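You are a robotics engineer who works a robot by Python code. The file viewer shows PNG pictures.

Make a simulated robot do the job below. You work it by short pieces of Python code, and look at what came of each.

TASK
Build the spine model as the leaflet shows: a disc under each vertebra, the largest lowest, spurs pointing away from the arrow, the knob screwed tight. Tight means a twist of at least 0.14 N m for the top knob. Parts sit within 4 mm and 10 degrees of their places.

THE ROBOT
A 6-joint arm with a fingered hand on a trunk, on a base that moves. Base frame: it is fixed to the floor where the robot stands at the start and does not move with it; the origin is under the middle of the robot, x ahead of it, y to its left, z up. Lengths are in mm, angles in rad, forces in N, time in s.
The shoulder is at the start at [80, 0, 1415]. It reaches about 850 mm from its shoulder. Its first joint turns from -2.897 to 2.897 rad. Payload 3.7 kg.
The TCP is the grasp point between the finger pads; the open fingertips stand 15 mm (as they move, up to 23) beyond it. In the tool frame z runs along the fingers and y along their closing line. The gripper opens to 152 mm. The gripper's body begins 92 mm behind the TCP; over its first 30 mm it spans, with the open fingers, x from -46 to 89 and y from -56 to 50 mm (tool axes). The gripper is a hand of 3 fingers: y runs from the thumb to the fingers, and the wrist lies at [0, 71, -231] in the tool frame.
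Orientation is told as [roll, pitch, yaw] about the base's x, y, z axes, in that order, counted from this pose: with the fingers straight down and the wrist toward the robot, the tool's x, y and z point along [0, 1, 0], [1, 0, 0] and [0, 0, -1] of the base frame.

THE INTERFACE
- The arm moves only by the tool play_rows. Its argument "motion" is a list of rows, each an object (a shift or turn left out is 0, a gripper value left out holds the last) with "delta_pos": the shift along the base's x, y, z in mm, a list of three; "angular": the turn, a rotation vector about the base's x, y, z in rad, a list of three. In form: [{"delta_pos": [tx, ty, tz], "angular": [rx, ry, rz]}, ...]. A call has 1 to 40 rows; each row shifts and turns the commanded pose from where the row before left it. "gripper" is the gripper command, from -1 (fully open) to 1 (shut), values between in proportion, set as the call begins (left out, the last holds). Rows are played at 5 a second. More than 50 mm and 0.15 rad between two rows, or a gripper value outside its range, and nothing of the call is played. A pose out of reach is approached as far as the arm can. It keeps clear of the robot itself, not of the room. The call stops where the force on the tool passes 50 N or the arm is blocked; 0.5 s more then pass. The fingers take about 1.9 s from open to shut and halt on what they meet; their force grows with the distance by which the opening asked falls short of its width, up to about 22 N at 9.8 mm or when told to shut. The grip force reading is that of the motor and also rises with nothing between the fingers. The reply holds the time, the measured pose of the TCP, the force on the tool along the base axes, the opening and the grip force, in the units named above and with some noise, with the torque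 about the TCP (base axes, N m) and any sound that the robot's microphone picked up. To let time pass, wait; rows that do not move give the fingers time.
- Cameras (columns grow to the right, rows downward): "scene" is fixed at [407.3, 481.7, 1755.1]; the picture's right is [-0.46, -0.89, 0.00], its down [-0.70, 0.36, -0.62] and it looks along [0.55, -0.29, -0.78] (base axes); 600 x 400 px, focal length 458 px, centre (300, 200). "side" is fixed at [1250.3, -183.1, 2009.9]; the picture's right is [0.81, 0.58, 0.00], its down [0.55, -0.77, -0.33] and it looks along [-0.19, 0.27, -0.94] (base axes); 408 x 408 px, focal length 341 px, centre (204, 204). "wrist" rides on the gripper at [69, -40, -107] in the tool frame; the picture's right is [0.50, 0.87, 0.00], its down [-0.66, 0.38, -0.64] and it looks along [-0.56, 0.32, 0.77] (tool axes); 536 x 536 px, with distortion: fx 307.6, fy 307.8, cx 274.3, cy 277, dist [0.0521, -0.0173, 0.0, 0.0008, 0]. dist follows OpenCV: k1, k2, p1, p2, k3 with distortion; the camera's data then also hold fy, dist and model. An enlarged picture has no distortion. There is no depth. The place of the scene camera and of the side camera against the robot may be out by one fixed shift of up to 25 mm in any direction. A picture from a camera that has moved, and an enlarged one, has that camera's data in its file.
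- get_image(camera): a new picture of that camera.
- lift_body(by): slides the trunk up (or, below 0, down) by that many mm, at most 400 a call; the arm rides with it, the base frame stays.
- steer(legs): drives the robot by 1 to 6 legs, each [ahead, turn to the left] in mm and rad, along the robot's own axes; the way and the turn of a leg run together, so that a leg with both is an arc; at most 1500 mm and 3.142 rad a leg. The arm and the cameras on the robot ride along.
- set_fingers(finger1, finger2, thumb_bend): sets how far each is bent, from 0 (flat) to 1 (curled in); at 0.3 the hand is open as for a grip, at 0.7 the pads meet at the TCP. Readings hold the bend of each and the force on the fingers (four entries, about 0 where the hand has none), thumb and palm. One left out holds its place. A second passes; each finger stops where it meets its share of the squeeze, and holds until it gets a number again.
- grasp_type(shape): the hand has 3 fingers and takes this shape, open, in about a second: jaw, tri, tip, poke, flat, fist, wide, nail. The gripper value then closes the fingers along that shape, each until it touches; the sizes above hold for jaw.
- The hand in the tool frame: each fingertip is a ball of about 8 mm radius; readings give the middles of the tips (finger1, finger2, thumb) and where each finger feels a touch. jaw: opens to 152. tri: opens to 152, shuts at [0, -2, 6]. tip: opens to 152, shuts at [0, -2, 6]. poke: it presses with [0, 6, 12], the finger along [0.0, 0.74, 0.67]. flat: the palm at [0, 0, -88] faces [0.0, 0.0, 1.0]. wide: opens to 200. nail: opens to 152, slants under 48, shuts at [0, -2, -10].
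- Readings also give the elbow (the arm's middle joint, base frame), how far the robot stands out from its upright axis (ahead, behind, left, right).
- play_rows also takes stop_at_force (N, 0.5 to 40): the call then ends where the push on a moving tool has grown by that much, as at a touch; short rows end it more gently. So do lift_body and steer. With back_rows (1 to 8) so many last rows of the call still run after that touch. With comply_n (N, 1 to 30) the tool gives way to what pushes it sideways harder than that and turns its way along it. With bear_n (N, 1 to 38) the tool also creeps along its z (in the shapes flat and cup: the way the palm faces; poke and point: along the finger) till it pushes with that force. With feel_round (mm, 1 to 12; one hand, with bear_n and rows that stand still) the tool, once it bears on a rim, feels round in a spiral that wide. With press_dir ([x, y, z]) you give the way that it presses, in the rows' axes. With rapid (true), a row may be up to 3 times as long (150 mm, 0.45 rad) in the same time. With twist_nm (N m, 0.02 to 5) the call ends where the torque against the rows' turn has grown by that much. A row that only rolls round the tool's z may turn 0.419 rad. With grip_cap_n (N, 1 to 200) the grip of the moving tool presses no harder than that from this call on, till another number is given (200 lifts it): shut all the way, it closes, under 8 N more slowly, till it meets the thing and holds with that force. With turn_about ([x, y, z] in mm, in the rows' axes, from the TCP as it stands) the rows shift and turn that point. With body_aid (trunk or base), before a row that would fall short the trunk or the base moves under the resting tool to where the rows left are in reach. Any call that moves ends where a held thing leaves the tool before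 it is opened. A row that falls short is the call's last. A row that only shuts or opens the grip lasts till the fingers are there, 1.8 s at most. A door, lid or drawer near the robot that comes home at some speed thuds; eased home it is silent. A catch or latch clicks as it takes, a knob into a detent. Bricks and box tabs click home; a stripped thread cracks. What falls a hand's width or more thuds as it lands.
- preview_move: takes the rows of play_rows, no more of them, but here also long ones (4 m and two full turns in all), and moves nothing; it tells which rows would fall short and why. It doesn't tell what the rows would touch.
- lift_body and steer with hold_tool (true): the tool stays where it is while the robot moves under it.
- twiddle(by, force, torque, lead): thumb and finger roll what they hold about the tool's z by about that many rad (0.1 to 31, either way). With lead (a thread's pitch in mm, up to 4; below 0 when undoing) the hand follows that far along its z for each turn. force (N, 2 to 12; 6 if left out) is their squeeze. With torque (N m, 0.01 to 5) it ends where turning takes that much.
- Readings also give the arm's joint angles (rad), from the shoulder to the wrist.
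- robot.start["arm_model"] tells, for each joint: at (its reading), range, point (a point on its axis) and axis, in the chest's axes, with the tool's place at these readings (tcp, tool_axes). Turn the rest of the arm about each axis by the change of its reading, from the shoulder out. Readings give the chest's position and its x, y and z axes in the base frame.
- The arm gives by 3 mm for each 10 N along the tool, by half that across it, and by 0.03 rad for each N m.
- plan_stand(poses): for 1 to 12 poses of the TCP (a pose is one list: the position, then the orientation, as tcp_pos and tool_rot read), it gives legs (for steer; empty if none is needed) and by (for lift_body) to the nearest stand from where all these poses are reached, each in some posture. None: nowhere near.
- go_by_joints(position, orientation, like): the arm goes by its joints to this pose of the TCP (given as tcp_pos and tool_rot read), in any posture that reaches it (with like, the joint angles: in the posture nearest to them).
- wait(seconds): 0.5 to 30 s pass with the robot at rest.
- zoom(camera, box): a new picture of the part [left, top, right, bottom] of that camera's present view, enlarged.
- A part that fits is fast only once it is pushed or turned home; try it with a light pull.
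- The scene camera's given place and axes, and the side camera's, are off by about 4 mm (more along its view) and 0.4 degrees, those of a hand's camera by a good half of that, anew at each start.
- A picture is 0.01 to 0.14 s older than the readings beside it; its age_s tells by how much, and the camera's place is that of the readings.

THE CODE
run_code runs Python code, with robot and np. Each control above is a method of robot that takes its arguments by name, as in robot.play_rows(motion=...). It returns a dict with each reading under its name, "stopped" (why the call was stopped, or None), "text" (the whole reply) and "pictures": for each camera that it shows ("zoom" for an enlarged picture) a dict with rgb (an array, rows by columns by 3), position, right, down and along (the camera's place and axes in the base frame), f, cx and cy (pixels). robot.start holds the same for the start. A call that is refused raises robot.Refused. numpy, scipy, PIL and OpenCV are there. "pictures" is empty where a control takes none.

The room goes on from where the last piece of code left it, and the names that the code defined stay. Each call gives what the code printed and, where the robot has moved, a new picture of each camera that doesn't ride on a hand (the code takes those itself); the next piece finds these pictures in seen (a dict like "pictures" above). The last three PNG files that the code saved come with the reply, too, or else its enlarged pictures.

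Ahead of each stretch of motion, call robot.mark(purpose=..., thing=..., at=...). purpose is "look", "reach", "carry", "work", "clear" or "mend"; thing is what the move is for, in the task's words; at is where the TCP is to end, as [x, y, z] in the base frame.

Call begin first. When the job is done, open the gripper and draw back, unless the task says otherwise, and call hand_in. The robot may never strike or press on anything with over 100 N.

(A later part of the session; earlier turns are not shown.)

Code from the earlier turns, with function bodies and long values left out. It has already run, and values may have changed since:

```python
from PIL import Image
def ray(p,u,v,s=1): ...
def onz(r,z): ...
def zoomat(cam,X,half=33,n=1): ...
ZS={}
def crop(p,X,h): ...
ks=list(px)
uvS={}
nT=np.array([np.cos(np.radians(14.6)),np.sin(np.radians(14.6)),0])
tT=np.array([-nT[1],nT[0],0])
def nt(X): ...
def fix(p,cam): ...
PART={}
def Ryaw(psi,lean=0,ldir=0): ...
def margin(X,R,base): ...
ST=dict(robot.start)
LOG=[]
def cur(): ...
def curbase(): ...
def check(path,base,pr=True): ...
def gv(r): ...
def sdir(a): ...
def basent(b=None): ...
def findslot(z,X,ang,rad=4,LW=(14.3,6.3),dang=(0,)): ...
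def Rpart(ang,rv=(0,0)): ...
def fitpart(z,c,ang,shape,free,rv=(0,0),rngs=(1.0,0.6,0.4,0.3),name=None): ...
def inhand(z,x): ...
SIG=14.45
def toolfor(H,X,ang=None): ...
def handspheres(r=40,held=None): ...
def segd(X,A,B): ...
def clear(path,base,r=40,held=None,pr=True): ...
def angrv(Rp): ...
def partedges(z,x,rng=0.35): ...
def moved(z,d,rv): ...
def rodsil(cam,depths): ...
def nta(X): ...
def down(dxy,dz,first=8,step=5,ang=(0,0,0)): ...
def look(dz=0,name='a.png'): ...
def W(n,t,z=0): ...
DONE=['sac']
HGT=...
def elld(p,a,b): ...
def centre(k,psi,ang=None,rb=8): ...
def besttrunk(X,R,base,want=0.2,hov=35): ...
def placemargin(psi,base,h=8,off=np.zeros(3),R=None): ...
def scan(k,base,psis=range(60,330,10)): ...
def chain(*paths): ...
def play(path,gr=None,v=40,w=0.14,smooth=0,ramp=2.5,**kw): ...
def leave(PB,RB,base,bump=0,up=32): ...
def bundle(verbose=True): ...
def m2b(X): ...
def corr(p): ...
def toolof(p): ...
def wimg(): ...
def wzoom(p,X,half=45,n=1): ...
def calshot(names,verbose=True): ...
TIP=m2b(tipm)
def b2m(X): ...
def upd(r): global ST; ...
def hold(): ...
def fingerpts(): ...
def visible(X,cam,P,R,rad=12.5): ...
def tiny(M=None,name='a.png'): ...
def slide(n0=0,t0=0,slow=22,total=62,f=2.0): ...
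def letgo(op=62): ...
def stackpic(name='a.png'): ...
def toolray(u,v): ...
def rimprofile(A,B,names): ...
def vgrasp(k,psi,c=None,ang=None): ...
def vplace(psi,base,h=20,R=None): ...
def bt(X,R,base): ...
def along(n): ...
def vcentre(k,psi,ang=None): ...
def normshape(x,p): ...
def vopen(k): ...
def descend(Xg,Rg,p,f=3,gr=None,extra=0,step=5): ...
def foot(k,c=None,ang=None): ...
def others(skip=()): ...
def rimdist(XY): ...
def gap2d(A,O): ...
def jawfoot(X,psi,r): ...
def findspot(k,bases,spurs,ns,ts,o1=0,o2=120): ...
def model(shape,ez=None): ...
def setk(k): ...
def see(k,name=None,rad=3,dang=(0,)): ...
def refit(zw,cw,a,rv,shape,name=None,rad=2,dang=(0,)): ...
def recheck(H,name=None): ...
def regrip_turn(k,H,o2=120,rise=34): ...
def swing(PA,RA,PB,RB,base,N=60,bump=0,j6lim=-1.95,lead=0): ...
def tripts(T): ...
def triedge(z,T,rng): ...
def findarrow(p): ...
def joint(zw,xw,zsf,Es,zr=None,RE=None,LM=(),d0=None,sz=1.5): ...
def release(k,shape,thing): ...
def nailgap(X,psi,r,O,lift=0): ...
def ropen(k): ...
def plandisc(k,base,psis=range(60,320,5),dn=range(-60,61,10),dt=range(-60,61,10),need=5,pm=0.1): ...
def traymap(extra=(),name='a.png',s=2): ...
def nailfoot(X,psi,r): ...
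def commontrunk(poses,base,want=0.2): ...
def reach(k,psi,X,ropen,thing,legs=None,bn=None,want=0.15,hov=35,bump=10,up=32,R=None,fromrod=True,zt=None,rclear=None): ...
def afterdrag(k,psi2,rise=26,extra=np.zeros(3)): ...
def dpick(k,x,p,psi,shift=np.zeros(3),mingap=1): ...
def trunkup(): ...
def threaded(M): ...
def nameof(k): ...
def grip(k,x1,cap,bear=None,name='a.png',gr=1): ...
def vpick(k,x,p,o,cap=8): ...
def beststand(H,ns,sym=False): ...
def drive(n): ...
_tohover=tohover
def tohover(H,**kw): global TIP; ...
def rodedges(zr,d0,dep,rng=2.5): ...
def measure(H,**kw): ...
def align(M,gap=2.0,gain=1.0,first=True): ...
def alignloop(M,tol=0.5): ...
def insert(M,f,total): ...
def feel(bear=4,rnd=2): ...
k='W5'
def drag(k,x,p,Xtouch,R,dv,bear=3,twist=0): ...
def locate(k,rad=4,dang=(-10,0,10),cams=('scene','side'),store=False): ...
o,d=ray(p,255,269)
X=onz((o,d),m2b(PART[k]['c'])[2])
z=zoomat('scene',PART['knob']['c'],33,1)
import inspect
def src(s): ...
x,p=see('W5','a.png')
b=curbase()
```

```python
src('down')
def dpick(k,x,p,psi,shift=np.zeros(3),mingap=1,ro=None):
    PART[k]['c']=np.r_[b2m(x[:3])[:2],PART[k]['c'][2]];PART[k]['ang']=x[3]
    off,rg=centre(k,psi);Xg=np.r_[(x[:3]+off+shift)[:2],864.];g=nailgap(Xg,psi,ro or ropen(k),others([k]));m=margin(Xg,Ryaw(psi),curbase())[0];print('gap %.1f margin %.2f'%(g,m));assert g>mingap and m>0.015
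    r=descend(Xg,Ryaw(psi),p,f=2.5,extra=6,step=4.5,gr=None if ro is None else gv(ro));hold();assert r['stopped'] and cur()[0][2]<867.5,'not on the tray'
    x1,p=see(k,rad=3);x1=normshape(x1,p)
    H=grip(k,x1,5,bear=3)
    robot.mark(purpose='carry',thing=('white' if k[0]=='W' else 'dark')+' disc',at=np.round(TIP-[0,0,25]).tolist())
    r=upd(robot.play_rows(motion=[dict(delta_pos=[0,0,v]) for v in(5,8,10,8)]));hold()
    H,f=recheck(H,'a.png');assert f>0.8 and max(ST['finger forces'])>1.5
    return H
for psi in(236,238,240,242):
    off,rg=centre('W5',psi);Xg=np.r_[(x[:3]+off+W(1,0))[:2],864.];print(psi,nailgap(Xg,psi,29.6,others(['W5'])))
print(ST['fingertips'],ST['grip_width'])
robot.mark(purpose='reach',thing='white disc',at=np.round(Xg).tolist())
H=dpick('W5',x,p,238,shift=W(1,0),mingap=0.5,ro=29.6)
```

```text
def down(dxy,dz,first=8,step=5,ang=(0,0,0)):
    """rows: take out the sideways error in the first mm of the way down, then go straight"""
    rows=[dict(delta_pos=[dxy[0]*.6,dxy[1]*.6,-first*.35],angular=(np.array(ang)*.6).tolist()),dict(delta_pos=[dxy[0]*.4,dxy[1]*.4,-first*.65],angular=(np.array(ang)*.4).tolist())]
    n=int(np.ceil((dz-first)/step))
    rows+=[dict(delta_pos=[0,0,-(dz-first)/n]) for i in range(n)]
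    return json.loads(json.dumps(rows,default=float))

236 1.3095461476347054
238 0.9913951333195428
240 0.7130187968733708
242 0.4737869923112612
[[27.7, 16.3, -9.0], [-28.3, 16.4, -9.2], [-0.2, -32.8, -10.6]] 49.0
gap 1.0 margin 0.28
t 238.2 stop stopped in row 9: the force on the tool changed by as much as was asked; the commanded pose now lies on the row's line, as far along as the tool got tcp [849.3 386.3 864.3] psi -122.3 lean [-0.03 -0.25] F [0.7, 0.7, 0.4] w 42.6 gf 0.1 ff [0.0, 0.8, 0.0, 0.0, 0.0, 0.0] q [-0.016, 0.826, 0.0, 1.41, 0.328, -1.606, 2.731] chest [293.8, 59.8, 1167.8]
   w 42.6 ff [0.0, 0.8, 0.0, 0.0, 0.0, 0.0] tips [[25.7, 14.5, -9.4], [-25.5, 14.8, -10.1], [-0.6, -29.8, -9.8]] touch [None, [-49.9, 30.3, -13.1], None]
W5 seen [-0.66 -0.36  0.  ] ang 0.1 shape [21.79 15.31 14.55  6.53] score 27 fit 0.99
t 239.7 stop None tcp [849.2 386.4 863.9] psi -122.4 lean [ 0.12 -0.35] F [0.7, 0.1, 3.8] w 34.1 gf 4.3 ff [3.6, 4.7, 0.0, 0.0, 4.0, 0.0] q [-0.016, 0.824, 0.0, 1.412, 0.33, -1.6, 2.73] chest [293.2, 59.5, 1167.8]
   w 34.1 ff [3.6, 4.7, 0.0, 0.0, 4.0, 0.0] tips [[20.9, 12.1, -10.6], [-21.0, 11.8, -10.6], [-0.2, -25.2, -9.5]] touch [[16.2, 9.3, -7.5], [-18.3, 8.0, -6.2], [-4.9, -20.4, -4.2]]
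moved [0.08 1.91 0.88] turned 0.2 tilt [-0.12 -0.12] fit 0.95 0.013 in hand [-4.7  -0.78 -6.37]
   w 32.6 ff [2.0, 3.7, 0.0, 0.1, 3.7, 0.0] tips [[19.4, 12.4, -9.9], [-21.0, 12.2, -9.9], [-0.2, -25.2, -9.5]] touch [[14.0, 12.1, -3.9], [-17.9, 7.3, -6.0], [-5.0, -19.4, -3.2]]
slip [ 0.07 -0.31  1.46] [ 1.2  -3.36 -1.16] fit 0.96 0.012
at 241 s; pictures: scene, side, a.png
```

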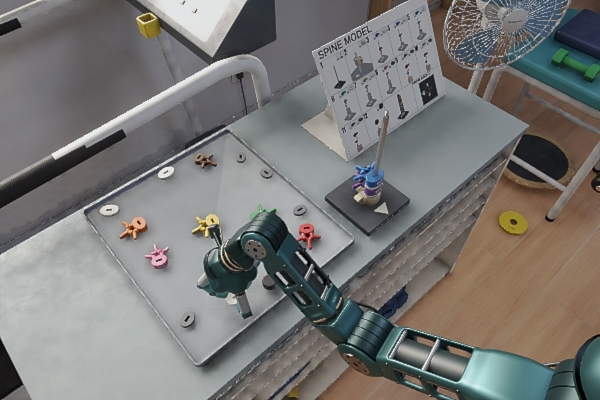

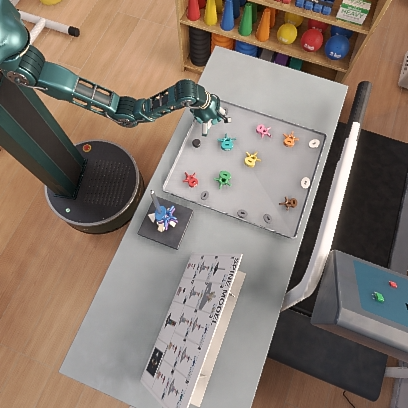

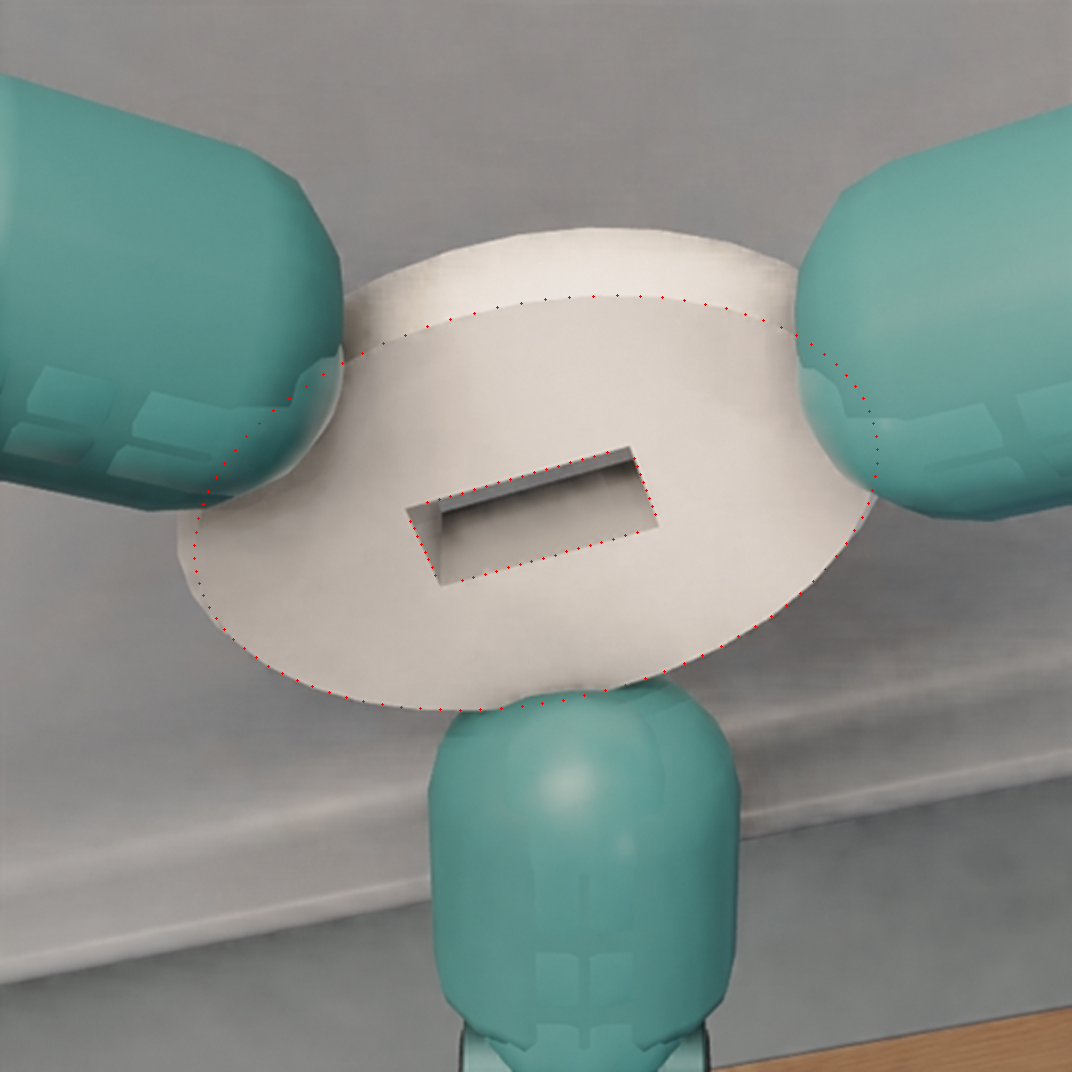

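```python
trunkup();H,f=recheck(H);assert f>0.8
try:
    xt,pt_=see('teal','b.png',rad=9,dang=(-4,0,4,8,12));print(nt(b2m(xt[:3])))
except Exception as e:print(e)
setk('W5')
tohover(H,sym=True);M=measure(H,lms=[k for k in ks[:-1] if k not in DONE+['W5','teal']]);tiny(M)
```

```text
slip [0.05 0.58 0.75] [ 2.35  1.05 -0.02] fit 0.95 0.020
teal seen [-7.5   8.15  0.  ] ang 7.3 shape [23.1  16.16 14.55  6.3 ] score 4 fit 0.61
[1010.18  141.13  879.64]
place psi 237 margin 0.28
margin min 0.243 end 0.243, max joint step 0.01, max lean 4.0, zmin 1193 q end [ 0.72  1.04  1.03  0.61 -1.76  2.09]
0 10 {'rod': 7, 'leaf': 244, 'rail': 436, 'floor': 304, 'stack': 192} 36
t 248.9 stop None tcp [ 944.5   -3.9 1174.4] psi -123.0 lean [-4.04  0.09] F [0.0, 0.3, -0.6] w 32.8 gf 3.3 ff [0.7, 3.5, 0.0, 0.1, 3.0, 0.1] q [0.721, 1.016, 0.0, 1.007, 0.6, -1.73, 2.061] chest [293.4, 58.3, 1475.3]
err [0.18 1.01 0.97]
fit 0.94 0.017 slip [0.22 0.07 0.65] rodpts 47 marks ['D4', 'red']
wrist bottom [1.78 0.49 8.15] yaw err 1.0 tilt [ 0.95 -0.24] | cam [ 1.55 -0.08  0.13] rms 0.85 sd [0.5  0.1  0.85]
both (84) bottom [1.62 0.54 8.58] yaw err 1.0 tilt [ 0.94 -0.26] | cam [ 1.35 -0.03  0.59] rms 0.65 sd [0.15 0.09 0.16]
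   arrow None
at 249 s; pictures: scene, side, b.png, a.png
```

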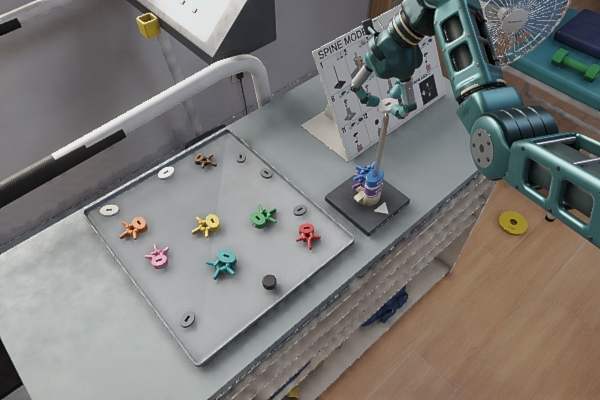

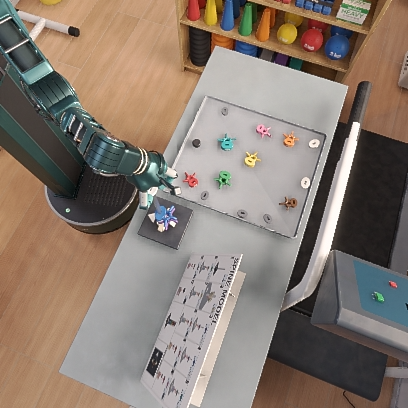

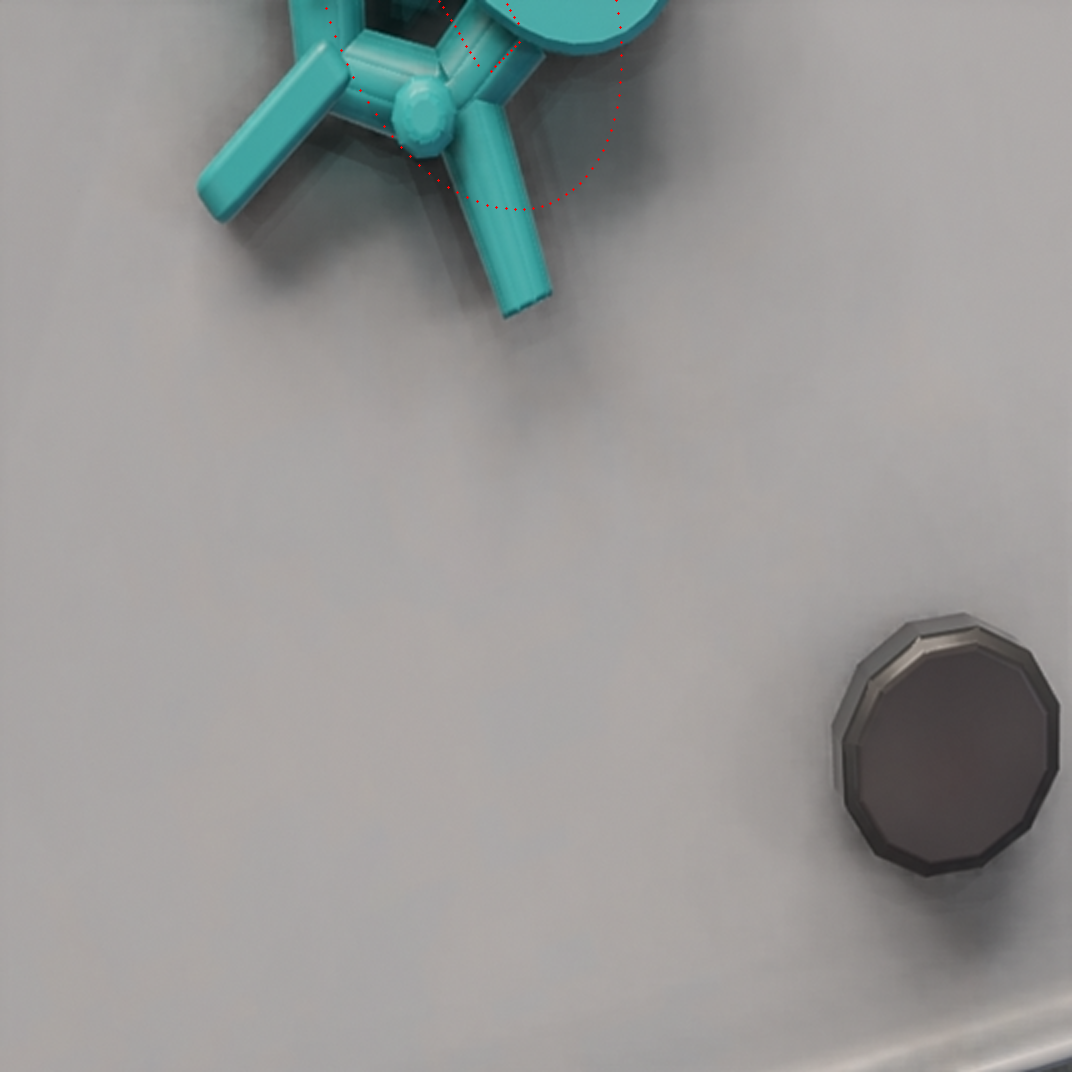

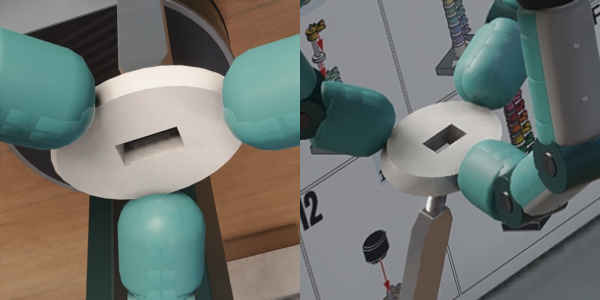

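```python
PART['teal']['c']=PART['teal']['c']+[5.2,-0.85,0];PART['teal']['ang']+=6.5
M,z=insert(M,2,40)
locate('teal',rad=7,dang=(-9,-6,-3,0,3,6,9),store=True);print(nt(PART['teal']['c']),PART['teal']['ang'])
```

```text
fit 0.97 0.016 slip [ 0.09 -0.08 -0.23] rodpts 47 marks ['D4', 'red']
wrist bottom [ 1.11 -0.63  1.32] yaw err 0.2 tilt [ 0.46 -0.66] | cam [ 1.56 -0.81  0.24] rms 0.90 sd [0.5  0.1  0.82]
both (84) bottom [ 0.74 -0.5   2.04] yaw err 0.1 tilt [ 0.46 -0.69] | cam [ 1.1  -0.68  1.06] rms 0.69 sd [0.16 0.09 0.17]
   arrow None
fit 0.97 0.016 slip [ 0.13 -0.05 -0.1 ] rodpts 47 marks ['D4', 'red']
wrist bottom [ 0.4  -0.07  0.53] yaw err 0.5 tilt [ 0.56 -0.68] | cam [ 2.26 -0.99 -0.17] rms 0.84 sd [0.5  0.1  0.82]
both (85) bottom [0.09 0.02 0.86] yaw err 0.3 tilt [ 0.61 -0.68] | cam [ 1.89 -0.93  0.25] rms 0.65 sd [0.15 0.09 0.16]
   arrow None
t 254.5 stop None tcp [ 942.2   -4.7 1125. ] psi -124.0 lean [-3.94  0.1 ] F [1.8, -0.2, -0.4] w 32.8 gf 3.2 ff [1.9, 4.0, 0.1, 0.0, 3.5, 0.1] q [0.721, 0.949, 0.0, 0.963, 0.588, -1.628, 2.011] chest [294.0, 58.6, 1475.0]
went down 40.8
   w 32.8 ff [1.9, 4.0, 0.1, 0.0, 3.5, 0.1] tips [[20.6, 11.7, -10.0], [-21.0, 12.2, -9.9], [-0.2, -25.2, -9.5]] touch [[14.2, 13.0, -3.1], [-18.2, 6.5, -3.8], [-5.6, -20.2, -3.0]]
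underside now 39.9 below the tip
teal scene moved [ 0.23 -0.06] turned 2.4 score 24
teal side moved [0.01 0.  ] turned 0.1 score 17
[1020.4   129.09  879.66] 128.0786346970194
at 255 s; pictures: scene, side, a.png
```

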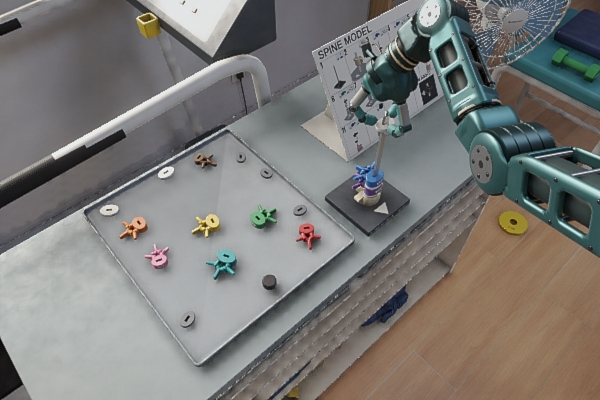

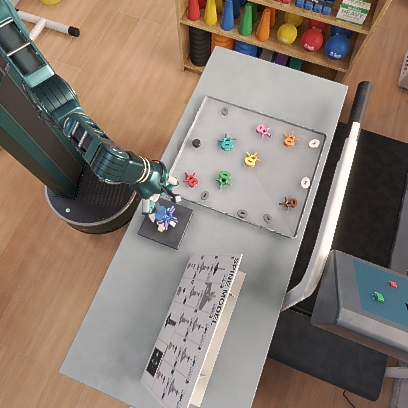

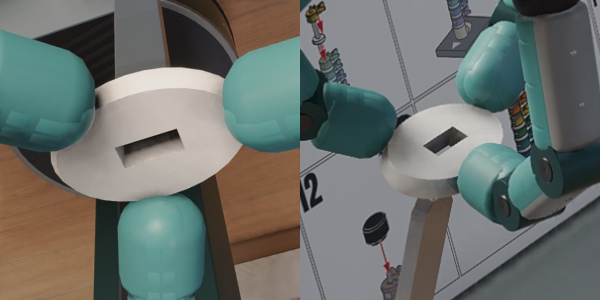

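```python
def vplan(k,ns,os_=(0,120,240)):
    ro,c_=vopen(k);a=PART[k]['ang'];X=vgrasp(k,0)+c_*sdir(a);F=jawfoot(X,a,ro)
    print(k,'ro %.1f gap %.0f rim %.0f'%(ro,gap2d(F,others([k])),(rimdist(F[:,:2])-10).min()))
    for o in os_:
        s='o %d psi %d: '%(o,(a+o)%360)
        for n in ns:
            b=along(n)[1];m,z=bt(X,Ryaw(a+o),b);s+=' %d: %.2f@%d/%.2f'%(n,m,z,vplace(SIG+o,b,HGT[k]))
        print(s)
for k_ in('teal','green','yellow','orange','red','pink','brown'):vplan(k_,(299,330,360,400,440,480,530))
```

```text
teal ro 36.5 gap 38 rim 107
o 0 psi 128:  299: -0.33@1156/-0.53 330: -0.02@1156/-0.27 360: 0.22@1196/-0.36 400: 0.31@1316/-0.57 440: 0.37@1396/-0.65 480: 0.42@1436/-0.69 530: 0.45@1476/-0.69
o 120 psi 248:  299: 0.03@1156/0.40 330: 0.34@1156/0.33 360: 0.48@1256/0.26 400: 0.58@1336/0.19 440: 0.65@1396/0.12 480: 0.69@1436/0.06 530: 0.74@1476/-0.00
o 240 psi 8:  299: -1.15@1156/0.14 330: -0.83@1156/0.04 360: -0.52@1156/-0.05 400: -0.22@1236/-0.15 440: -0.11@1336/-0.24 480: -0.08@1416/-0.32 530: -0.07@1476/-0.41
green ro 35.5 gap 46 rim 107
o 0 psi 283:  299: -0.70@1156/-0.53 330: -0.40@1156/-0.27 360: -0.11@1156/-0.36 400: 0.15@1236/-0.56 440: 0.21@1336/-0.65 480: 0.24@1396/-0.69 530: 0.27@1456/-0.69
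o 120 psi 43:  299: -1.32@1156/0.40 330: -1.01@1156/0.33 360: -0.71@1156/0.26 400: -0.31@1156/0.19 440: -0.11@1276/0.12 480: -0.08@1376/0.07 530: -0.04@1456/0.00
o 240 psi 163:  299: -0.10@1156/0.14 330: 0.21@1156/0.04 360: 0.40@1216/-0.05 400: 0.46@1336/-0.15 440: 0.48@1396/-0.24 480: 0.51@1456/-0.32 530: 0.48@1476/-0.41
yellow ro 35.0 gap 37 rim 159
o 0 psi 92:  299: -1.62@1156/-0.53 330: -1.30@1156/-0.27 360: -0.99@1156/-0.36 400: -0.59@1156/-0.56 440: -0.18@1156/-0.65 480: 0.04@1256/-0.69 530: 0.14@1376/-0.69
o 120 psi 212:  299: -0.68@1156/0.40 330: -0.37@1156/0.33 360: -0.06@1156/0.26 400: 0.13@1276/0.19 440: 0.17@1356/0.12 480: 0.20@1436/0.07 530: 0.25@1476/0.00
o 240 psi 332:  299: -1.86@1156/0.14 330: -1.55@1156/0.04 360: -1.25@1156/-0.05 400: -0.85@1156/-0.15 440: -0.45@1156/-0.24 480: -0.11@1196/-0.32 530: -0.04@1356/-0.41
orange ro 33.9 gap 20 rim 62
o 0 psi 104:  299: -2.91@1156/-0.53 330: -2.60@1156/-0.27 360: -2.29@1156/-0.36 400: -1.89@1156/-0.56 440: -1.48@1156/-0.65 480: -1.08@1156/-0.69 530: -0.57@1156/-0.69
o 120 psi 224:  299: -2.04@1156/0.40 330: -1.72@1156/0.33 360: -1.42@1156/0.26 400: -1.01@1156/0.19 440: -0.60@1156/0.13 480: -0.19@1156/0.07 530: 0.17@1236/0.00
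o 240 psi 344:  299: -3.24@1156/0.14 330: -2.92@1156/0.04 360: -2.61@1156/-0.05 400: -2.20@1156/-0.15 440: -1.80@1156/-0.24 480: -1.39@1156/-0.32 530: -0.88@1156/-0.41
red ro 32.9 gap -6 rim 31
o 0 psi 161:  299: 0.37@1336/-0.53 330: 0.38@1376/-0.27 360: 0.41@1436/-0.36 400: 0.41@1476/-0.56 440: 0.34@1476/-0.65 480: 0.28@1476/-0.69 530: 0.19@1476/-0.69
o 120 psi 281:  299: 0.07@1156/0.40 330: 0.13@1276/0.33 360: 0.15@1336/0.27 400: 0.18@1396/0.19 440: 0.25@1456/0.13 480: 0.20@1476/0.07 530: 0.09@1476/0.00
o 240 psi 41:  299: -0.42@1156/0.14 330: -0.18@1216/0.04 360: -0.08@1296/-0.05 400: -0.09@1376/-0.15 440: -0.03@1436/-0.24 480: 0.00@1476/-0.32 530: -0.10@1476/-0.41
pink ro 31.9 gap 49 rim 29
o 0 psi 357:  299: -2.16@1156/-0.53 330: -1.85@1156/-0.27 360: -1.54@1156/-0.36 400: -1.13@1156/-0.56 440: -0.73@1156/-0.65 480: -0.32@1156/-0.69 530: -0.08@1296/-0.69
o 120 psi 117:  299: -1.68@1156/0.41 330: -1.37@1156/0.33 360: -1.07@1156/0.27 400: -0.67@1156/0.19 440: -0.27@1156/0.13 480: 0.07@1196/0.07 530: 0.14@1336/0.01
o 240 psi 237:  299: -0.94@1156/0.14 330: -0.63@1156/0.04 360: -0.32@1156/-0.05 400: 0.09@1156/-0.15 440: 0.30@1256/-0.24 480: 0.34@1356/-0.32 530: 0.38@1436/-0.41
brown ro 30.8 gap 43 rim -9
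o 0 psi 219:  299: -2.74@1156/-0.53 330: -2.43@1156/-0.27 360: -2.13@1156/-0.36 400: -1.74@1156/-0.56 440: -1.35@1156/-0.65 480: -0.96@1156/-0.69 530: -0.48@1156/-0.69
o 120 psi 339:  299: -3.96@1156/0.41 330: -3.65@1156/0.33 360: -3.36@1156/0.27 400: -2.96@1156/0.19 440: -2.57@1156/0.13 480: -2.18@1156/0.07 530: -1.70@1156/0.01
o 240 psi 99:  299: -3.46@1156/0.14 330: -3.15@1156/0.04 360: -2.84@1156/-0.05 400: -2.44@1156/-0.15 440: -2.04@1156/-0.24 480: -1.64@1156/-0.32 530: -1.13@1156/-0.41
at 255 s; pictures: none, as the robot has not moved
```

```python
release('W5','jaw','white disc')
k='teal';o=120;ro,c_=vopen(k);a=PART[k]['ang'];X=vgrasp(k,0)+c_*sdir(a);L,bn=along(365)
reach(k,a+o,X,ro,nameof(k),legs=[[float(L),0]],bn=bn)
x,p=see(k,'b.png',rad=5,dang=(-4,0,4));stackpic()
```

```text
t 255.4 stop None tcp [ 942.3   -3.5 1125.1] psi -124.0 lean [-4.    0.01] F [0.0, 0.0, -0.5] w 143.8 gf 0.1 ff [0.0, 0.0, 0.0, 0.0, 0.0, 0.0] q [0.721, 0.948, 0.0, 0.963, 0.588, -1.628, 2.012] chest [293.8, 58.8, 1475.0]
  >> heard: thud
pick margin 0.19 trunk 1356
margin min 0.236 end 0.324, max joint step 0.01, max lean 4.0, zmin 1037 q end [ 0.13  0.81  0.9   0.54 -1.26  2.23]
0 10 {'rod': 16, 'leaf': 228, 'rail': 354, 'floor': 156, 'stack': 159}
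drive {'rod': 231, 'leaf': 354, 'rail': 293, 'floor': 156, 'stack': 252}
t 258.8 stop None tcp [ 900.7  331.6 1038.1] psi -111.9 lean [ 0.01 -0.13] F [-0.2, 0.3, 0.0] w 56.5 gf 0.1 ff [0.0, 0.0, 0.0, 0.0, 0.0, 0.0] q [0.14, 0.815, 0.0, 0.895, 0.539, -1.257, 2.227] chest [293.5, 59.1, 1475.0]
base [370.62  -2.19  26.49] None
t 262.4 stop None tcp [961.2 360.5 919.9] psi -112.0 lean [0.13 0.01] F [-0.7, 0.2, -0.5] w 56.5 gf 0.1 ff [0.0, 0.1, 0.0, 0.0, 0.0, 0.1] q [0.14, 0.815, 0.0, 0.899, 0.539, -1.26, 2.227] chest [353.3, 89.8, 1355.2]
hover error [ 1.68 -2.76  1.4 ] base [364.53  -2.16  26.49] margin 0.19
teal seen [-0.43 -0.75  0.  ] ang 0.2 shape [22.72 16.35 14.59  6.56] score 20 fit 0.87
at 262 s; pictures: scene, side, b.png, a.png
```

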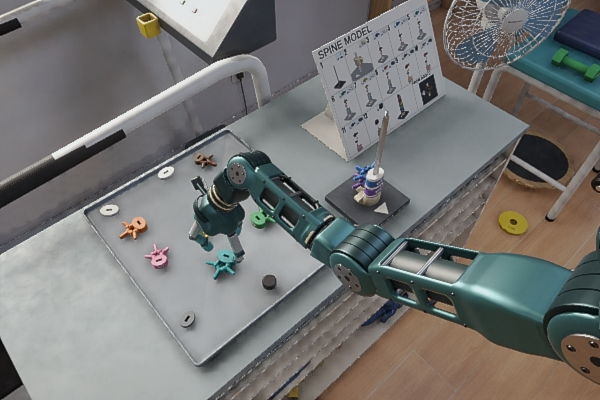

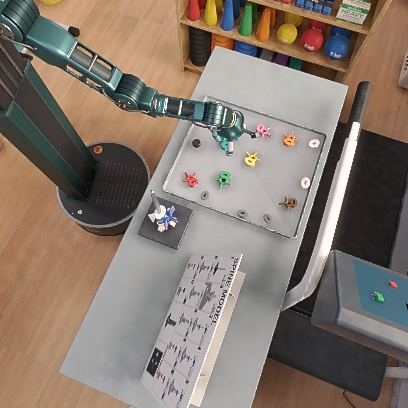

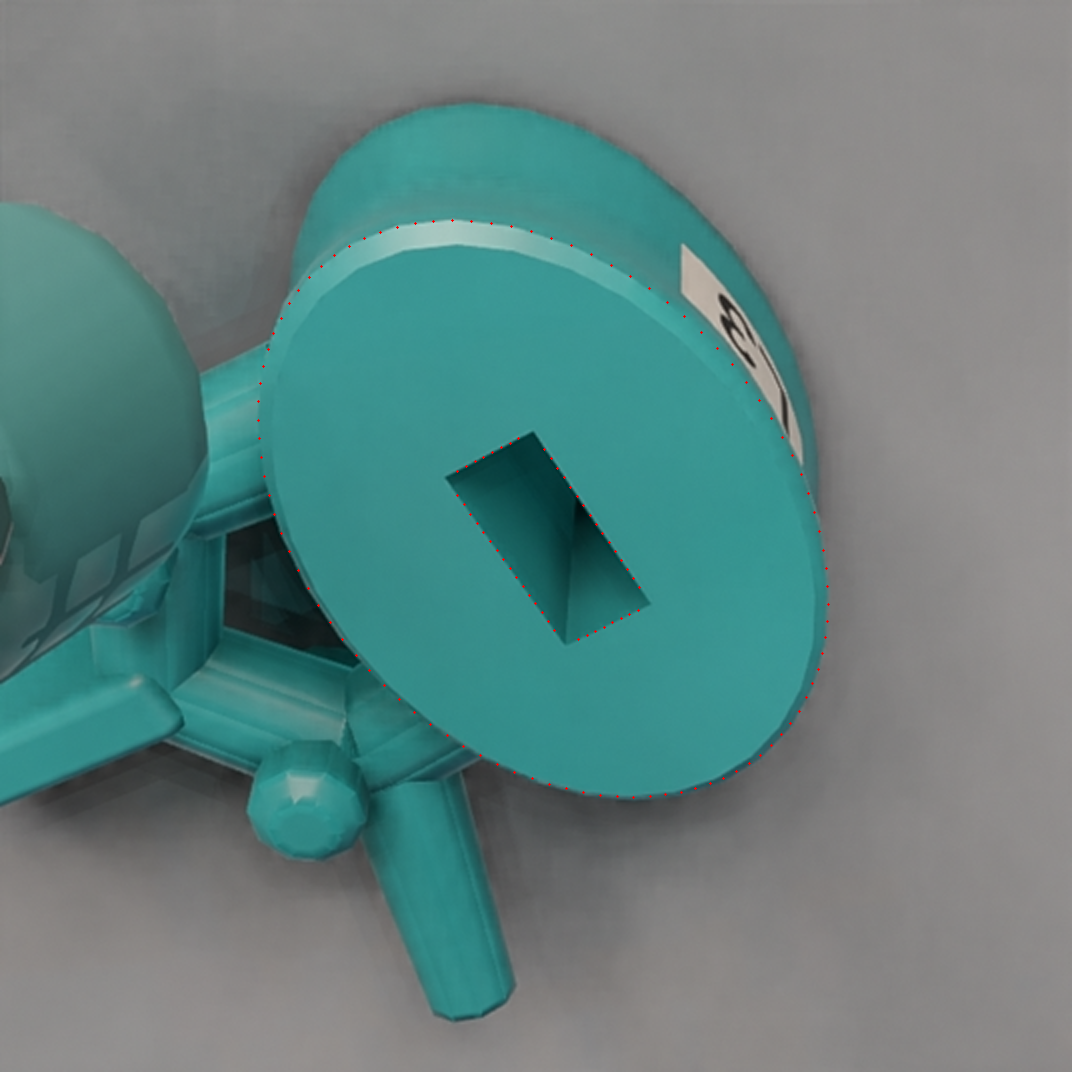

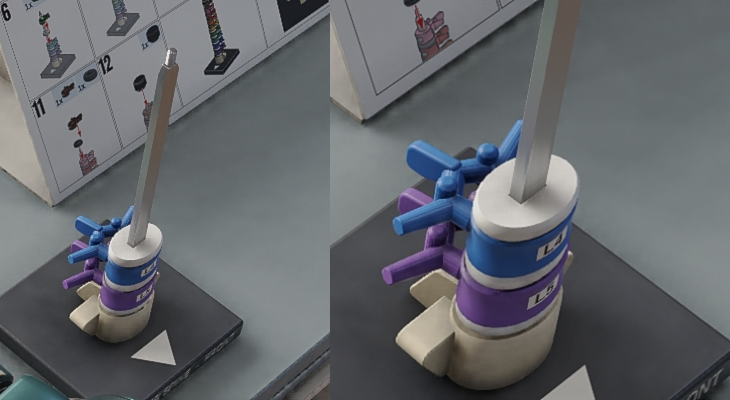

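```python
H=vpick(k,x,p,o);trunkup();H,f=recheck(H);hold();assert f>0.7
tohover(H);M=measure(H);tiny(M)
```

```text
margin 0.193
t 264.5 stop None tcp [958.3 364.  881. ] psi -112.0 lean [0.13 0.01] F [0.1, -0.6, -0.8] w 56.5 gf 0.2 ff [0.0, 0.1, 0.0, 0.1, 0.0, 0.0] q [0.133, 0.815, 0.0, 0.756, 0.565, -1.136, 2.155] chest [354.0, 89.8, 1357.6]
teal seen [-1.09  0.97  0.  ] ang -0.2 shape [22.77 16.43 14.64  6.58] score 22 fit 0.90
hand from part [-6.  -0.  16.8]
t 266.4 stop None tcp [958.2 363.9 881.1] psi -112.0 lean [0.13 0.01] F [0.0, -0.3, -0.2] w 32.1 gf 6.5 ff [4.6, 7.5, 0.1, 0.0, 7.3, 0.0] q [0.133, 0.815, 0.0, 0.756, 0.567, -1.136, 2.155] chest [353.7, 89.7, 1357.6]
   w 32.1 ff [4.6, 7.5, 0.1, 0.0, 7.3, 0.0] tips [[19.2, 11.2, 6.3], [-22.0, 12.8, 7.0], [-0.8, -24.0, 6.4]] touch [[13.7, 9.1, 6.1], [-18.7, 11.3, 6.7], [0.6, -18.7, 5.6]]
moved [ 1.42 -5.66  0.56] turned -1.0 tilt [-0.19 -0.66] fit 0.95 0.016 in hand [-1.5   1.49 -1.3 ]
slip [-0.   -0.03 -0.08] [-0.94  0.03 -0.21] fit 0.98 0.018
   w 32.2 ff [6.2, 9.3, 0.1, 0.0, 8.7, 0.0] tips [[19.2, 11.2, 6.3], [-22.8, 13.4, 6.1], [-0.8, -24.0, 6.4]] touch [[13.8, 9.1, 5.8], [-17.4, 11.6, 6.1], [0.5, -20.0, 6.0]]
place psi 135 margin 0.27
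margin min 0.057 end 0.222, max joint step 0.18, max lean 53.8, zmin 1001 q end [ 0.63  0.8   1.63 -0.39 -1.78 -2.74]
0.9 10 {'rod': 10, 'leaf': 192, 'rail': 281, 'floor': 100, 'stack': 187} 21
t 278.2 stop None tcp [ 939.1   -2.6 1189. ] psi 135.5 lean [-0.31 -1.22] F [0.3, 0.1, -0.3] w 31.2 gf 8.1 ff [4.8, 10.0, 0.0, 0.1, 9.1, 0.0] q [0.628, 0.754, 0.0, 1.627, -0.384, -1.742, -2.717] chest [353.5, 89.0, 1475.8]
err [-1.67  1.2   1.41]
fit 0.99 0.020 slip [-0.02  0.48  0.82] rodpts 46 marks ['W1', 'W2', 'D1', 'brown']
wrist bottom [-1.41  1.12  6.19] yaw err 0.1 tilt [ 0.83 -0.54] | cam [-0.05 -3.01 -0.21] rms 0.80 sd [0.15 0.41 0.84]
both (85) bottom [-1.21  1.42  8.49] yaw err 0.0 tilt [ 0.59 -0.43] | cam [ 0.43 -2.3   2.32] rms 0.64 sd [0.09 0.11 0.11]
   arrow [-1.51  1.93]
at 278 s; pictures: scene, side, a.png
```

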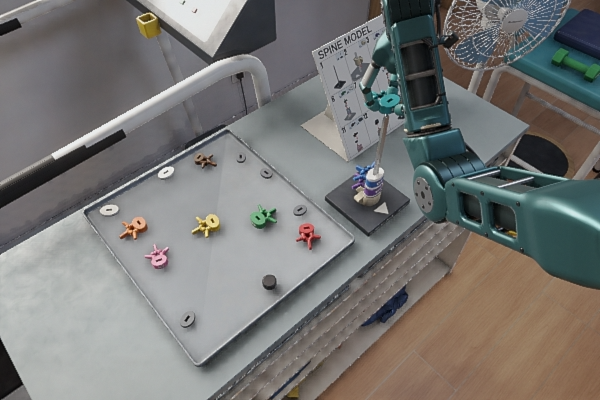

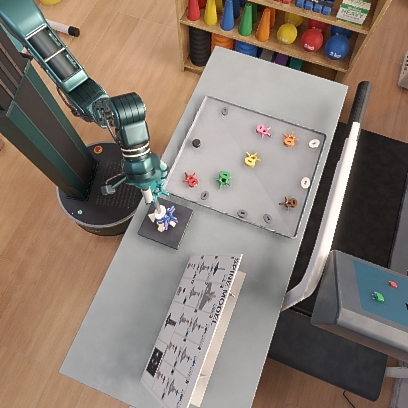

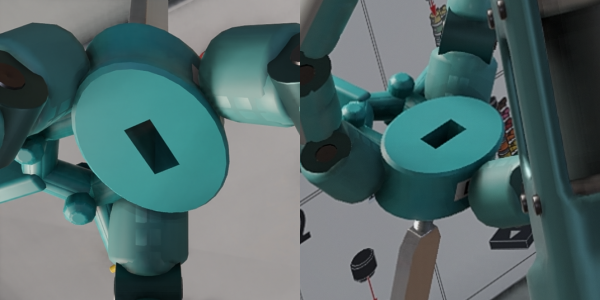

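```python
M,z=insert(M,5,60)
```

```text
fit 0.99 0.017 slip [ 0.06  0.05 -0.13] rodpts 47 marks ['W1', 'W2', 'D1', 'brown']
wrist bottom [ 0.05 -0.77 -0.89] yaw err -0.0 tilt [ 0.7  -0.63] | cam [ 0.27 -2.1   0.06] rms 0.79 sd [0.15 0.41 0.85]
both (86) bottom [ 0.16 -0.61  1.3 ] yaw err -0.1 tilt [ 0.47 -0.53] | cam [ 0.65 -1.56  2.45] rms 0.64 sd [0.09 0.11 0.11]
   arrow [-1.87  0.48]
t 283.8 stop None tcp [ 942.6   -3.8 1120.3] psi 135.5 lean [-0.31 -1.22] F [-0.5, 2.1, 0.3] w 32.4 gf 7.6 ff [5.7, 10.8, 0.1, 0.1, 8.4, 0.0] q [0.632, 0.651, 0.0, 1.539, -0.377, -1.566, -2.649] chest [353.6, 91.0, 1476.6]
went down 60.1
   w 32.4 ff [5.7, 10.8, 0.1, 0.1, 8.4, 0.0] tips [[19.2, 11.2, 6.3], [-22.8, 13.4, 6.1], [0.7, -23.9, 6.0]] touch [[13.6, 8.7, 6.1], [-19.3, 9.5, 6.6], [-1.5, -19.3, 6.1]]
underside now 58.8 below the tip
at 284 s; pictures: scene, side, a.png
```

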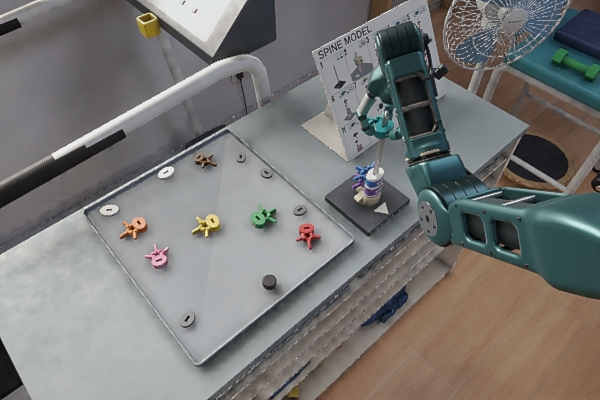

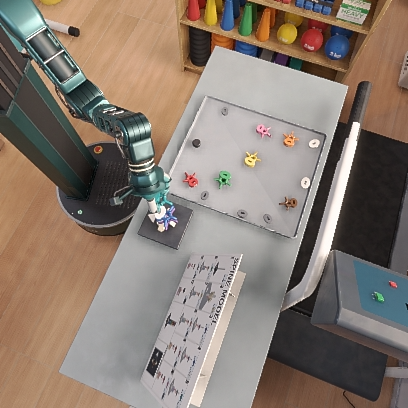

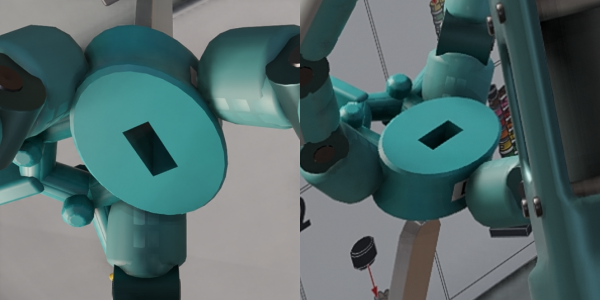

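```python
for n in(300,330,365,420,470,530):
    b=along(n)[1];print(n,[(ps,round(placemargin(ps,b,h=-14)[0],2)) for ps in(74.5,104.5,134.5,149,164.5,194.5,209,224.5,239,254.5)])
b=along(530)[1];print(basent(b))
CT=np.array([0,6,-10.])
def dragpose(c,psi,lean,z=882.):
    R=Ryaw(psi,lean,psi+180);return np.r_[c[:2],z]-R@CT,R
for k_ in('W2','W1'):
    c=m2b(PART[k_]['c'])+3*nT
    for psi in range(140,270,10):
        print(k_,psi,[(ln,'%.2f@%d'%bt(*dragpose(c,psi,ln),b)) for ln in(10,15,20,25,30)], [(d,'%.2f@%d'%bt(np.r_[(m2b(PART[k_]['c'])-d*nT)[:2],864],Ryaw(psi),b)) for d in(70,90,110)])
```

```text
300 [(74.5, np.float64(-0.05)), (104.5, np.float64(0.28)), (134.5, np.float64(0.43)), (149, np.float64(0.2)), (164.5, np.float64(-0.05)), (194.5, np.float64(0.25)), (209, np.float64(0.42)), (224.5, np.float64(0.34)), (239, np.float64(0.26)), (254.5, np.float64(0.08))]
330 [(74.5, np.float64(0.02)), (104.5, np.float64(0.21)), (134.5, np.float64(0.36)), (149, np.float64(0.15)), (164.5, np.float64(-0.08)), (194.5, np.float64(0.26)), (209, np.float64(0.33)), (224.5, np.float64(0.25)), (239, np.float64(0.17)), (254.5, np.float64(0.07))]
365 [(74.5, np.float64(-0.06)), (104.5, np.float64(0.14)), (134.5, np.float64(0.29)), (149, np.float64(0.1)), (164.5, np.float64(-0.12)), (194.5, np.float64(0.27)), (209, np.float64(0.24)), (224.5, np.float64(0.16)), (239, np.float64(0.07)), (254.5, np.float64(-0.04))]
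420 [(74.5, np.float64(-0.13)), (104.5, np.float64(0.07)), (134.5, np.float64(0.19)), (149, np.float64(0.02)), (164.5, np.float64(-0.1)), (194.5, np.float64(0.18)), (209, np.float64(0.12)), (224.5, np.float64(0.03)), (239, np.float64(-0.06)), (254.5, np.float64(-0.18))]
470 [(74.5, np.float64(-0.17)), (104.5, np.float64(0.01)), (134.5, np.float64(0.12)), (149, np.float64(-0.04)), (164.5, np.float64(-0.05)), (194.5, np.float64(0.08)), (209, np.float64(0.02)), (224.5, np.float64(-0.07)), (239, np.float64(-0.17)), (254.5, np.float64(-0.28))]
530 [(74.5, np.float64(-0.19)), (104.5, np.float64(-0.03)), (134.5, np.float64(0.03)), (149, np.float64(-0.12)), (164.5, np.float64(0.01)), (194.5, np.float64(-0.02)), (209, np.float64(-0.09)), (224.5, np.float64(-0.18)), (239, np.float64(-0.28)), (254.5, np.float64(-0.4))]
[530.    33.62  26.48]
W2 140 [(10, '-0.74@1156'), (15, '-0.68@1156'), (20, '-0.63@1156'), (25, '-0.58@1156'), (30, '-0.56@1156')] [(70, '-0.16@1156'), (90, '0.04@1156'), (110, '0.23@1156')]
W2 150 [(10, '-0.59@1156'), (15, '-0.50@1156'), (20, '-0.42@1156'), (25, '-0.35@1156'), (30, '-0.30@1156')] [(70, '-0.06@1156'), (90, '0.14@1156'), (110, '0.34@1156')]
W2 160 [(10, '-0.46@1156'), (15, '-0.34@1156'), (20, '-0.24@1156'), (25, '-0.15@1156'), (30, '-0.07@1156')] [(70, '0.03@1156'), (90, '0.23@1156'), (110, '0.43@1156')]
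W2 170 [(10, '-0.36@1156'), (15, '-0.22@1156'), (20, '-0.09@1156'), (25, '0.02@1156'), (30, '0.11@1156')] [(70, '0.10@1156'), (90, '0.30@1156'), (110, '0.36@1236')]
W2 180 [(10, '-0.28@1156'), (15, '-0.13@1156'), (20, '0.01@1156'), (25, '0.14@1156'), (30, '0.24@1156')] [(70, '0.16@1156'), (90, '0.21@1236'), (110, '0.23@1296')]
W2 190 [(10, '-0.24@1156'), (15, '-0.08@1156'), (20, '0.06@1156'), (25, '0.09@1196'), (30, '0.14@1216')] [(70, '0.02@1236'), (90, '0.03@1296'), (110, '0.03@1336')]
W2 200 [(10, '-0.23@1156'), (15, '-0.07@1156'), (20, '-0.03@1196'), (25, '0.00@1236'), (30, '0.04@1256')] [(70, '-0.06@1276'), (90, '-0.07@1316'), (110, '-0.06@1376')]
W2 210 [(10, '-0.26@1156'), (15, '-0.11@1156'), (20, '0.04@1156'), (25, '0.17@1156'), (30, '0.27@1156')] [(70, '0.12@1176'), (90, '0.13@1256'), (110, '0.15@1316')]
W2 220 [(10, '-0.33@1156'), (15, '-0.18@1156'), (20, '-0.05@1156'), (25, '0.06@1156'), (30, '0.16@1156')] [(70, '0.13@1156'), (90, '0.28@1176'), (110, '0.31@1256')]
W2 230 [(10, '-0.42@1156'), (15, '-0.30@1156'), (20, '-0.18@1156'), (25, '-0.09@1156'), (30, '-0.00@1156')] [(70, '0.06@1156'), (90, '0.26@1156'), (110, '0.42@1176')]
W2 240 [(10, '-0.54@1156'), (15, '-0.44@1156'), (20, '-0.35@1156'), (25, '-0.28@1156'), (30, '-0.21@1156')] [(70, '-0.02@1156'), (90, '0.18@1156'), (110, '0.38@1156')]
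W2 250 [(10, '-0.69@1156'), (15, '-0.61@1156'), (20, '-0.55@1156'), (25, '-0.50@1156'), (30, '-0.46@1156')] [(70, '-0.12@1156'), (90, '0.08@1156'), (110, '0.28@1156')]
W2 260 [(10, '-0.85@1156'), (15, '-0.80@1156'), (20, '-0.77@1156'), (25, '-0.74@1156'), (30, '-0.73@1156')] [(70, '-0.23@1156'), (90, '-0.03@1156'), (110, '0.17@1156')]
W1 140 [(10, '-1.09@1156'), (15, '-1.07@1156'), (20, '-1.05@1156'), (25, '-1.04@1156'), (30, '-1.05@1156')] [(70, '-0.49@1156'), (90, '-0.30@1156'), (110, '-0.12@1156')]
W1 150 [(10, '-0.93@1156'), (15, '-0.87@1156'), (20, '-0.82@1156'), (25, '-0.79@1156'), (30, '-0.77@1156')] [(70, '-0.37@1156'), (90, '-0.19@1156'), (110, '-0.00@1156')]
W1 160 [(10, '-0.77@1156'), (15, '-0.69@1156'), (20, '-0.61@1156'), (25, '-0.55@1156'), (30, '-0.50@1156')] [(70, '-0.26@1156'), (90, '-0.08@1156'), (110, '0.11@1156')]
W1 170 [(10, '-0.63@1156'), (15, '-0.52@1156'), (20, '-0.42@1156'), (25, '-0.34@1156'), (30, '-0.27@1156')] [(70, '-0.17@1156'), (90, '0.02@1156'), (110, '0.20@1156')]
W1 180 [(10, '-0.52@1156'), (15, '-0.39@1156'), (20, '-0.27@1156'), (25, '-0.16@1156'), (30, '-0.07@1156')] [(70, '-0.09@1156'), (90, '0.10@1156'), (110, '0.29@1156')]
W1 190 [(10, '-0.43@1156'), (15, '-0.28@1156'), (20, '-0.15@1156'), (25, '-0.03@1156'), (30, '0.08@1156')] [(70, '-0.03@1156'), (90, '0.16@1156'), (110, '0.28@1196')]
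W1 200 [(10, '-0.38@1156'), (15, '-0.22@1156'), (20, '-0.07@1156'), (25, '0.06@1156'), (30, '0.17@1156')] [(70, '0.01@1156'), (90, '0.11@1216'), (110, '0.14@1276')]
W1 210 [(10, '-0.36@1156'), (15, '-0.20@1156'), (20, '-0.13@1196'), (25, '-0.13@1236'), (30, '-0.13@1256')] [(70, '-0.10@1216'), (90, '-0.09@1296'), (110, '-0.07@1336')]
W1 220 [(10, '-0.38@1156'), (15, '-0.22@1156'), (20, '-0.08@1156'), (25, '0.05@1156'), (30, '0.17@1156')] [(70, '0.02@1156'), (90, '0.04@1236'), (110, '0.03@1296')]
W1 230 [(10, '-0.44@1156'), (15, '-0.29@1156'), (20, '-0.15@1156'), (25, '-0.03@1156'), (30, '0.07@1156')] [(70, '-0.01@1156'), (90, '0.18@1156'), (110, '0.21@1236')]
W1 240 [(10, '-0.52@1156'), (15, '-0.39@1156'), (20, '-0.27@1156'), (25, '-0.16@1156'), (30, '-0.08@1156')] [(70, '-0.07@1156'), (90, '0.13@1156'), (110, '0.32@1156')]
W1 250 [(10, '-0.63@1156'), (15, '-0.52@1156'), (20, '-0.43@1156'), (25, '-0.34@1156'), (30, '-0.27@1156')] [(70, '-0.14@1156'), (90, '0.05@1156'), (110, '0.25@1156')]
W1 260 [(10, '-0.77@1156'), (15, '-0.69@1156'), (20, '-0.62@1156'), (25, '-0.56@1156'), (30, '-0.51@1156')] [(70, '-0.23@1156'), (90, '-0.04@1156'), (110, '0.16@1156')]
at 284 s; pictures: none, as the robot has not moved
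```

```python
def dragpath(c0,pts,CT=CT,z=882.,n=12):
    """pts: list of (dn,dt,psi,lean); path of tool poses that keeps the two tips on the disc"""
    out=[]
    for A,B in zip(pts[:-1],pts[1:]):
        for s in np.linspace(0,1,n)[(1 if out else 0):]:
            v=np.array(A,float)*(1-s)+np.array(B,float)*s;R=Ryaw(v[2],v[3],v[2]+180)
            out.append((np.r_[(c0+v[0]*nT+v[1]*tT)[:2],z]-R@CT,R))
    return out
k='W2';c0=m2b(PART[k]['c'])+2*nT
for zt in(1186,1156,1126):
  bn=(*along(530)[1][:3],zt)
  for pts in([(0,0,210,25),(-100,0,230,8)],[(0,0,212,24),(-95,0,228,10)]):
    pth=dragpath(c0,pts);check(pth,bn);clear(pth,bn,12)
  cc=m2b(PART[k]['c'])-92*nT
  print([(ps,round(margin(np.r_[cc[:2],864],Ryaw(ps),bn)[0],2),round(nailgap(cc,ps,32,others([k])))) for ps in(212,216,220,225)]);clear([(np.r_[cc[:2],864],Ryaw(220))],bn,32)
locate('W2')
print([ (l['t'],l['fingertips']) for l in LOG if l['grip_width']<12][:6])
```

```text
margin min 0.117 end 0.483, max joint step 0.08, max lean 25.0, zmin 873 q end [ 0.26  0.95  1.05  0.5  -1.31  2.52]
{'rod': 207, 'leaf': 262, 'rail': 16, 'floor': -9, 'stack': 175}
margin min 0.078 end 0.460, max joint step 0.08, max lean 24.0, zmin 873 q end [ 0.26  0.93  1.07  0.5  -1.27  2.54]
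{'rod': 207, 'leaf': 261, 'rail': 13, 'floor': -9, 'stack': 174}
[(212, np.float64(0.15), 28), (216, np.float64(0.22), 25), (220, np.float64(0.3), 21), (225, np.float64(0.28), 18)]
{'rod': 221, 'leaf': 287, 'rail': 67, 'floor': -18, 'stack': 194}
margin min 0.176 end 0.447, max joint step 0.07, max lean 25.0, zmin 873 q end [ 0.26  0.99  1.08  0.49 -1.38  2.55]
{'rod': 207, 'leaf': 262, 'rail': 16, 'floor': -9, 'stack': 170}
margin min 0.136 end 0.423, max joint step 0.07, max lean 24.0, zmin 873 q end [ 0.26  0.97  1.1   0.49 -1.34  2.58]
{'rod': 207, 'leaf': 261, 'rail': 13, 'floor': -9, 'stack': 169}
[(212, np.float64(0.13), 28), (216, np.float64(0.21), 25), (220, np.float64(0.28), 21), (225, np.float64(0.32), 18)]
{'rod': 221, 'leaf': 287, 'rail': 67, 'floor': -18, 'stack': 188}
margin min 0.220 end 0.416, max joint step 0.07, max lean 25.0, zmin 873 q end [ 0.26  1.03  1.11  0.48 -1.44  2.59]
{'rod': 207, 'leaf': 262, 'rail': 16, 'floor': -9, 'stack': 166}
margin min 0.178 end 0.391, max joint step 0.06, max lean 24.0, zmin 873 q end [ 0.26  1.02  1.13  0.48 -1.4   2.61]
{'rod': 206, 'leaf': 261, 'rail': 13, 'floor': -9, 'stack': 165}
[(212, np.float64(0.12), 28), (216, np.float64(0.19), 25), (220, np.float64(0.26), 21), (225, np.float64(0.34), 18)]
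{'rod': 221, 'leaf': 287, 'rail': 67, 'floor': -18, 'stack': 184}
W2 scene moved [0.06 0.01] turned -0.1 score 23
W2 side moved [-0.06  0.09] turned -0.3 score 22
[(142.5, [[10.4, 6.3, -10.5], [-10.3, 5.7, -9.8], [-0.2, -13.2, -9.4]]), (144.0, [[10.4, 6.3, -10.5], [-10.3, 5.7, -9.8], [-0.2, -13.2, -9.4]]), (145.2, [[10.4, 6.3, -10.5], [-10.3, 5.7, -9.8], [-0.2, -13.2, -9.4]]), (147.7, [[10.4, 6.3, -10.5], [-10.3, 5.7, -9.8], [-0.1, -12.1, -9.9]]), (149.5, [[11.3, 5.4, -10.0], [-11.3, 5.9, -10.0], [-0.1, -12.1, -9.9]]), (150.3, [[11.2, 6.5, -8.5], [-10.3, 6.3, -9.2], [-0.1, -12.1, -9.9]])]
at 284 s; pictures: 907_zoom.png, 908_zoom.png, 909_zoom.png
```

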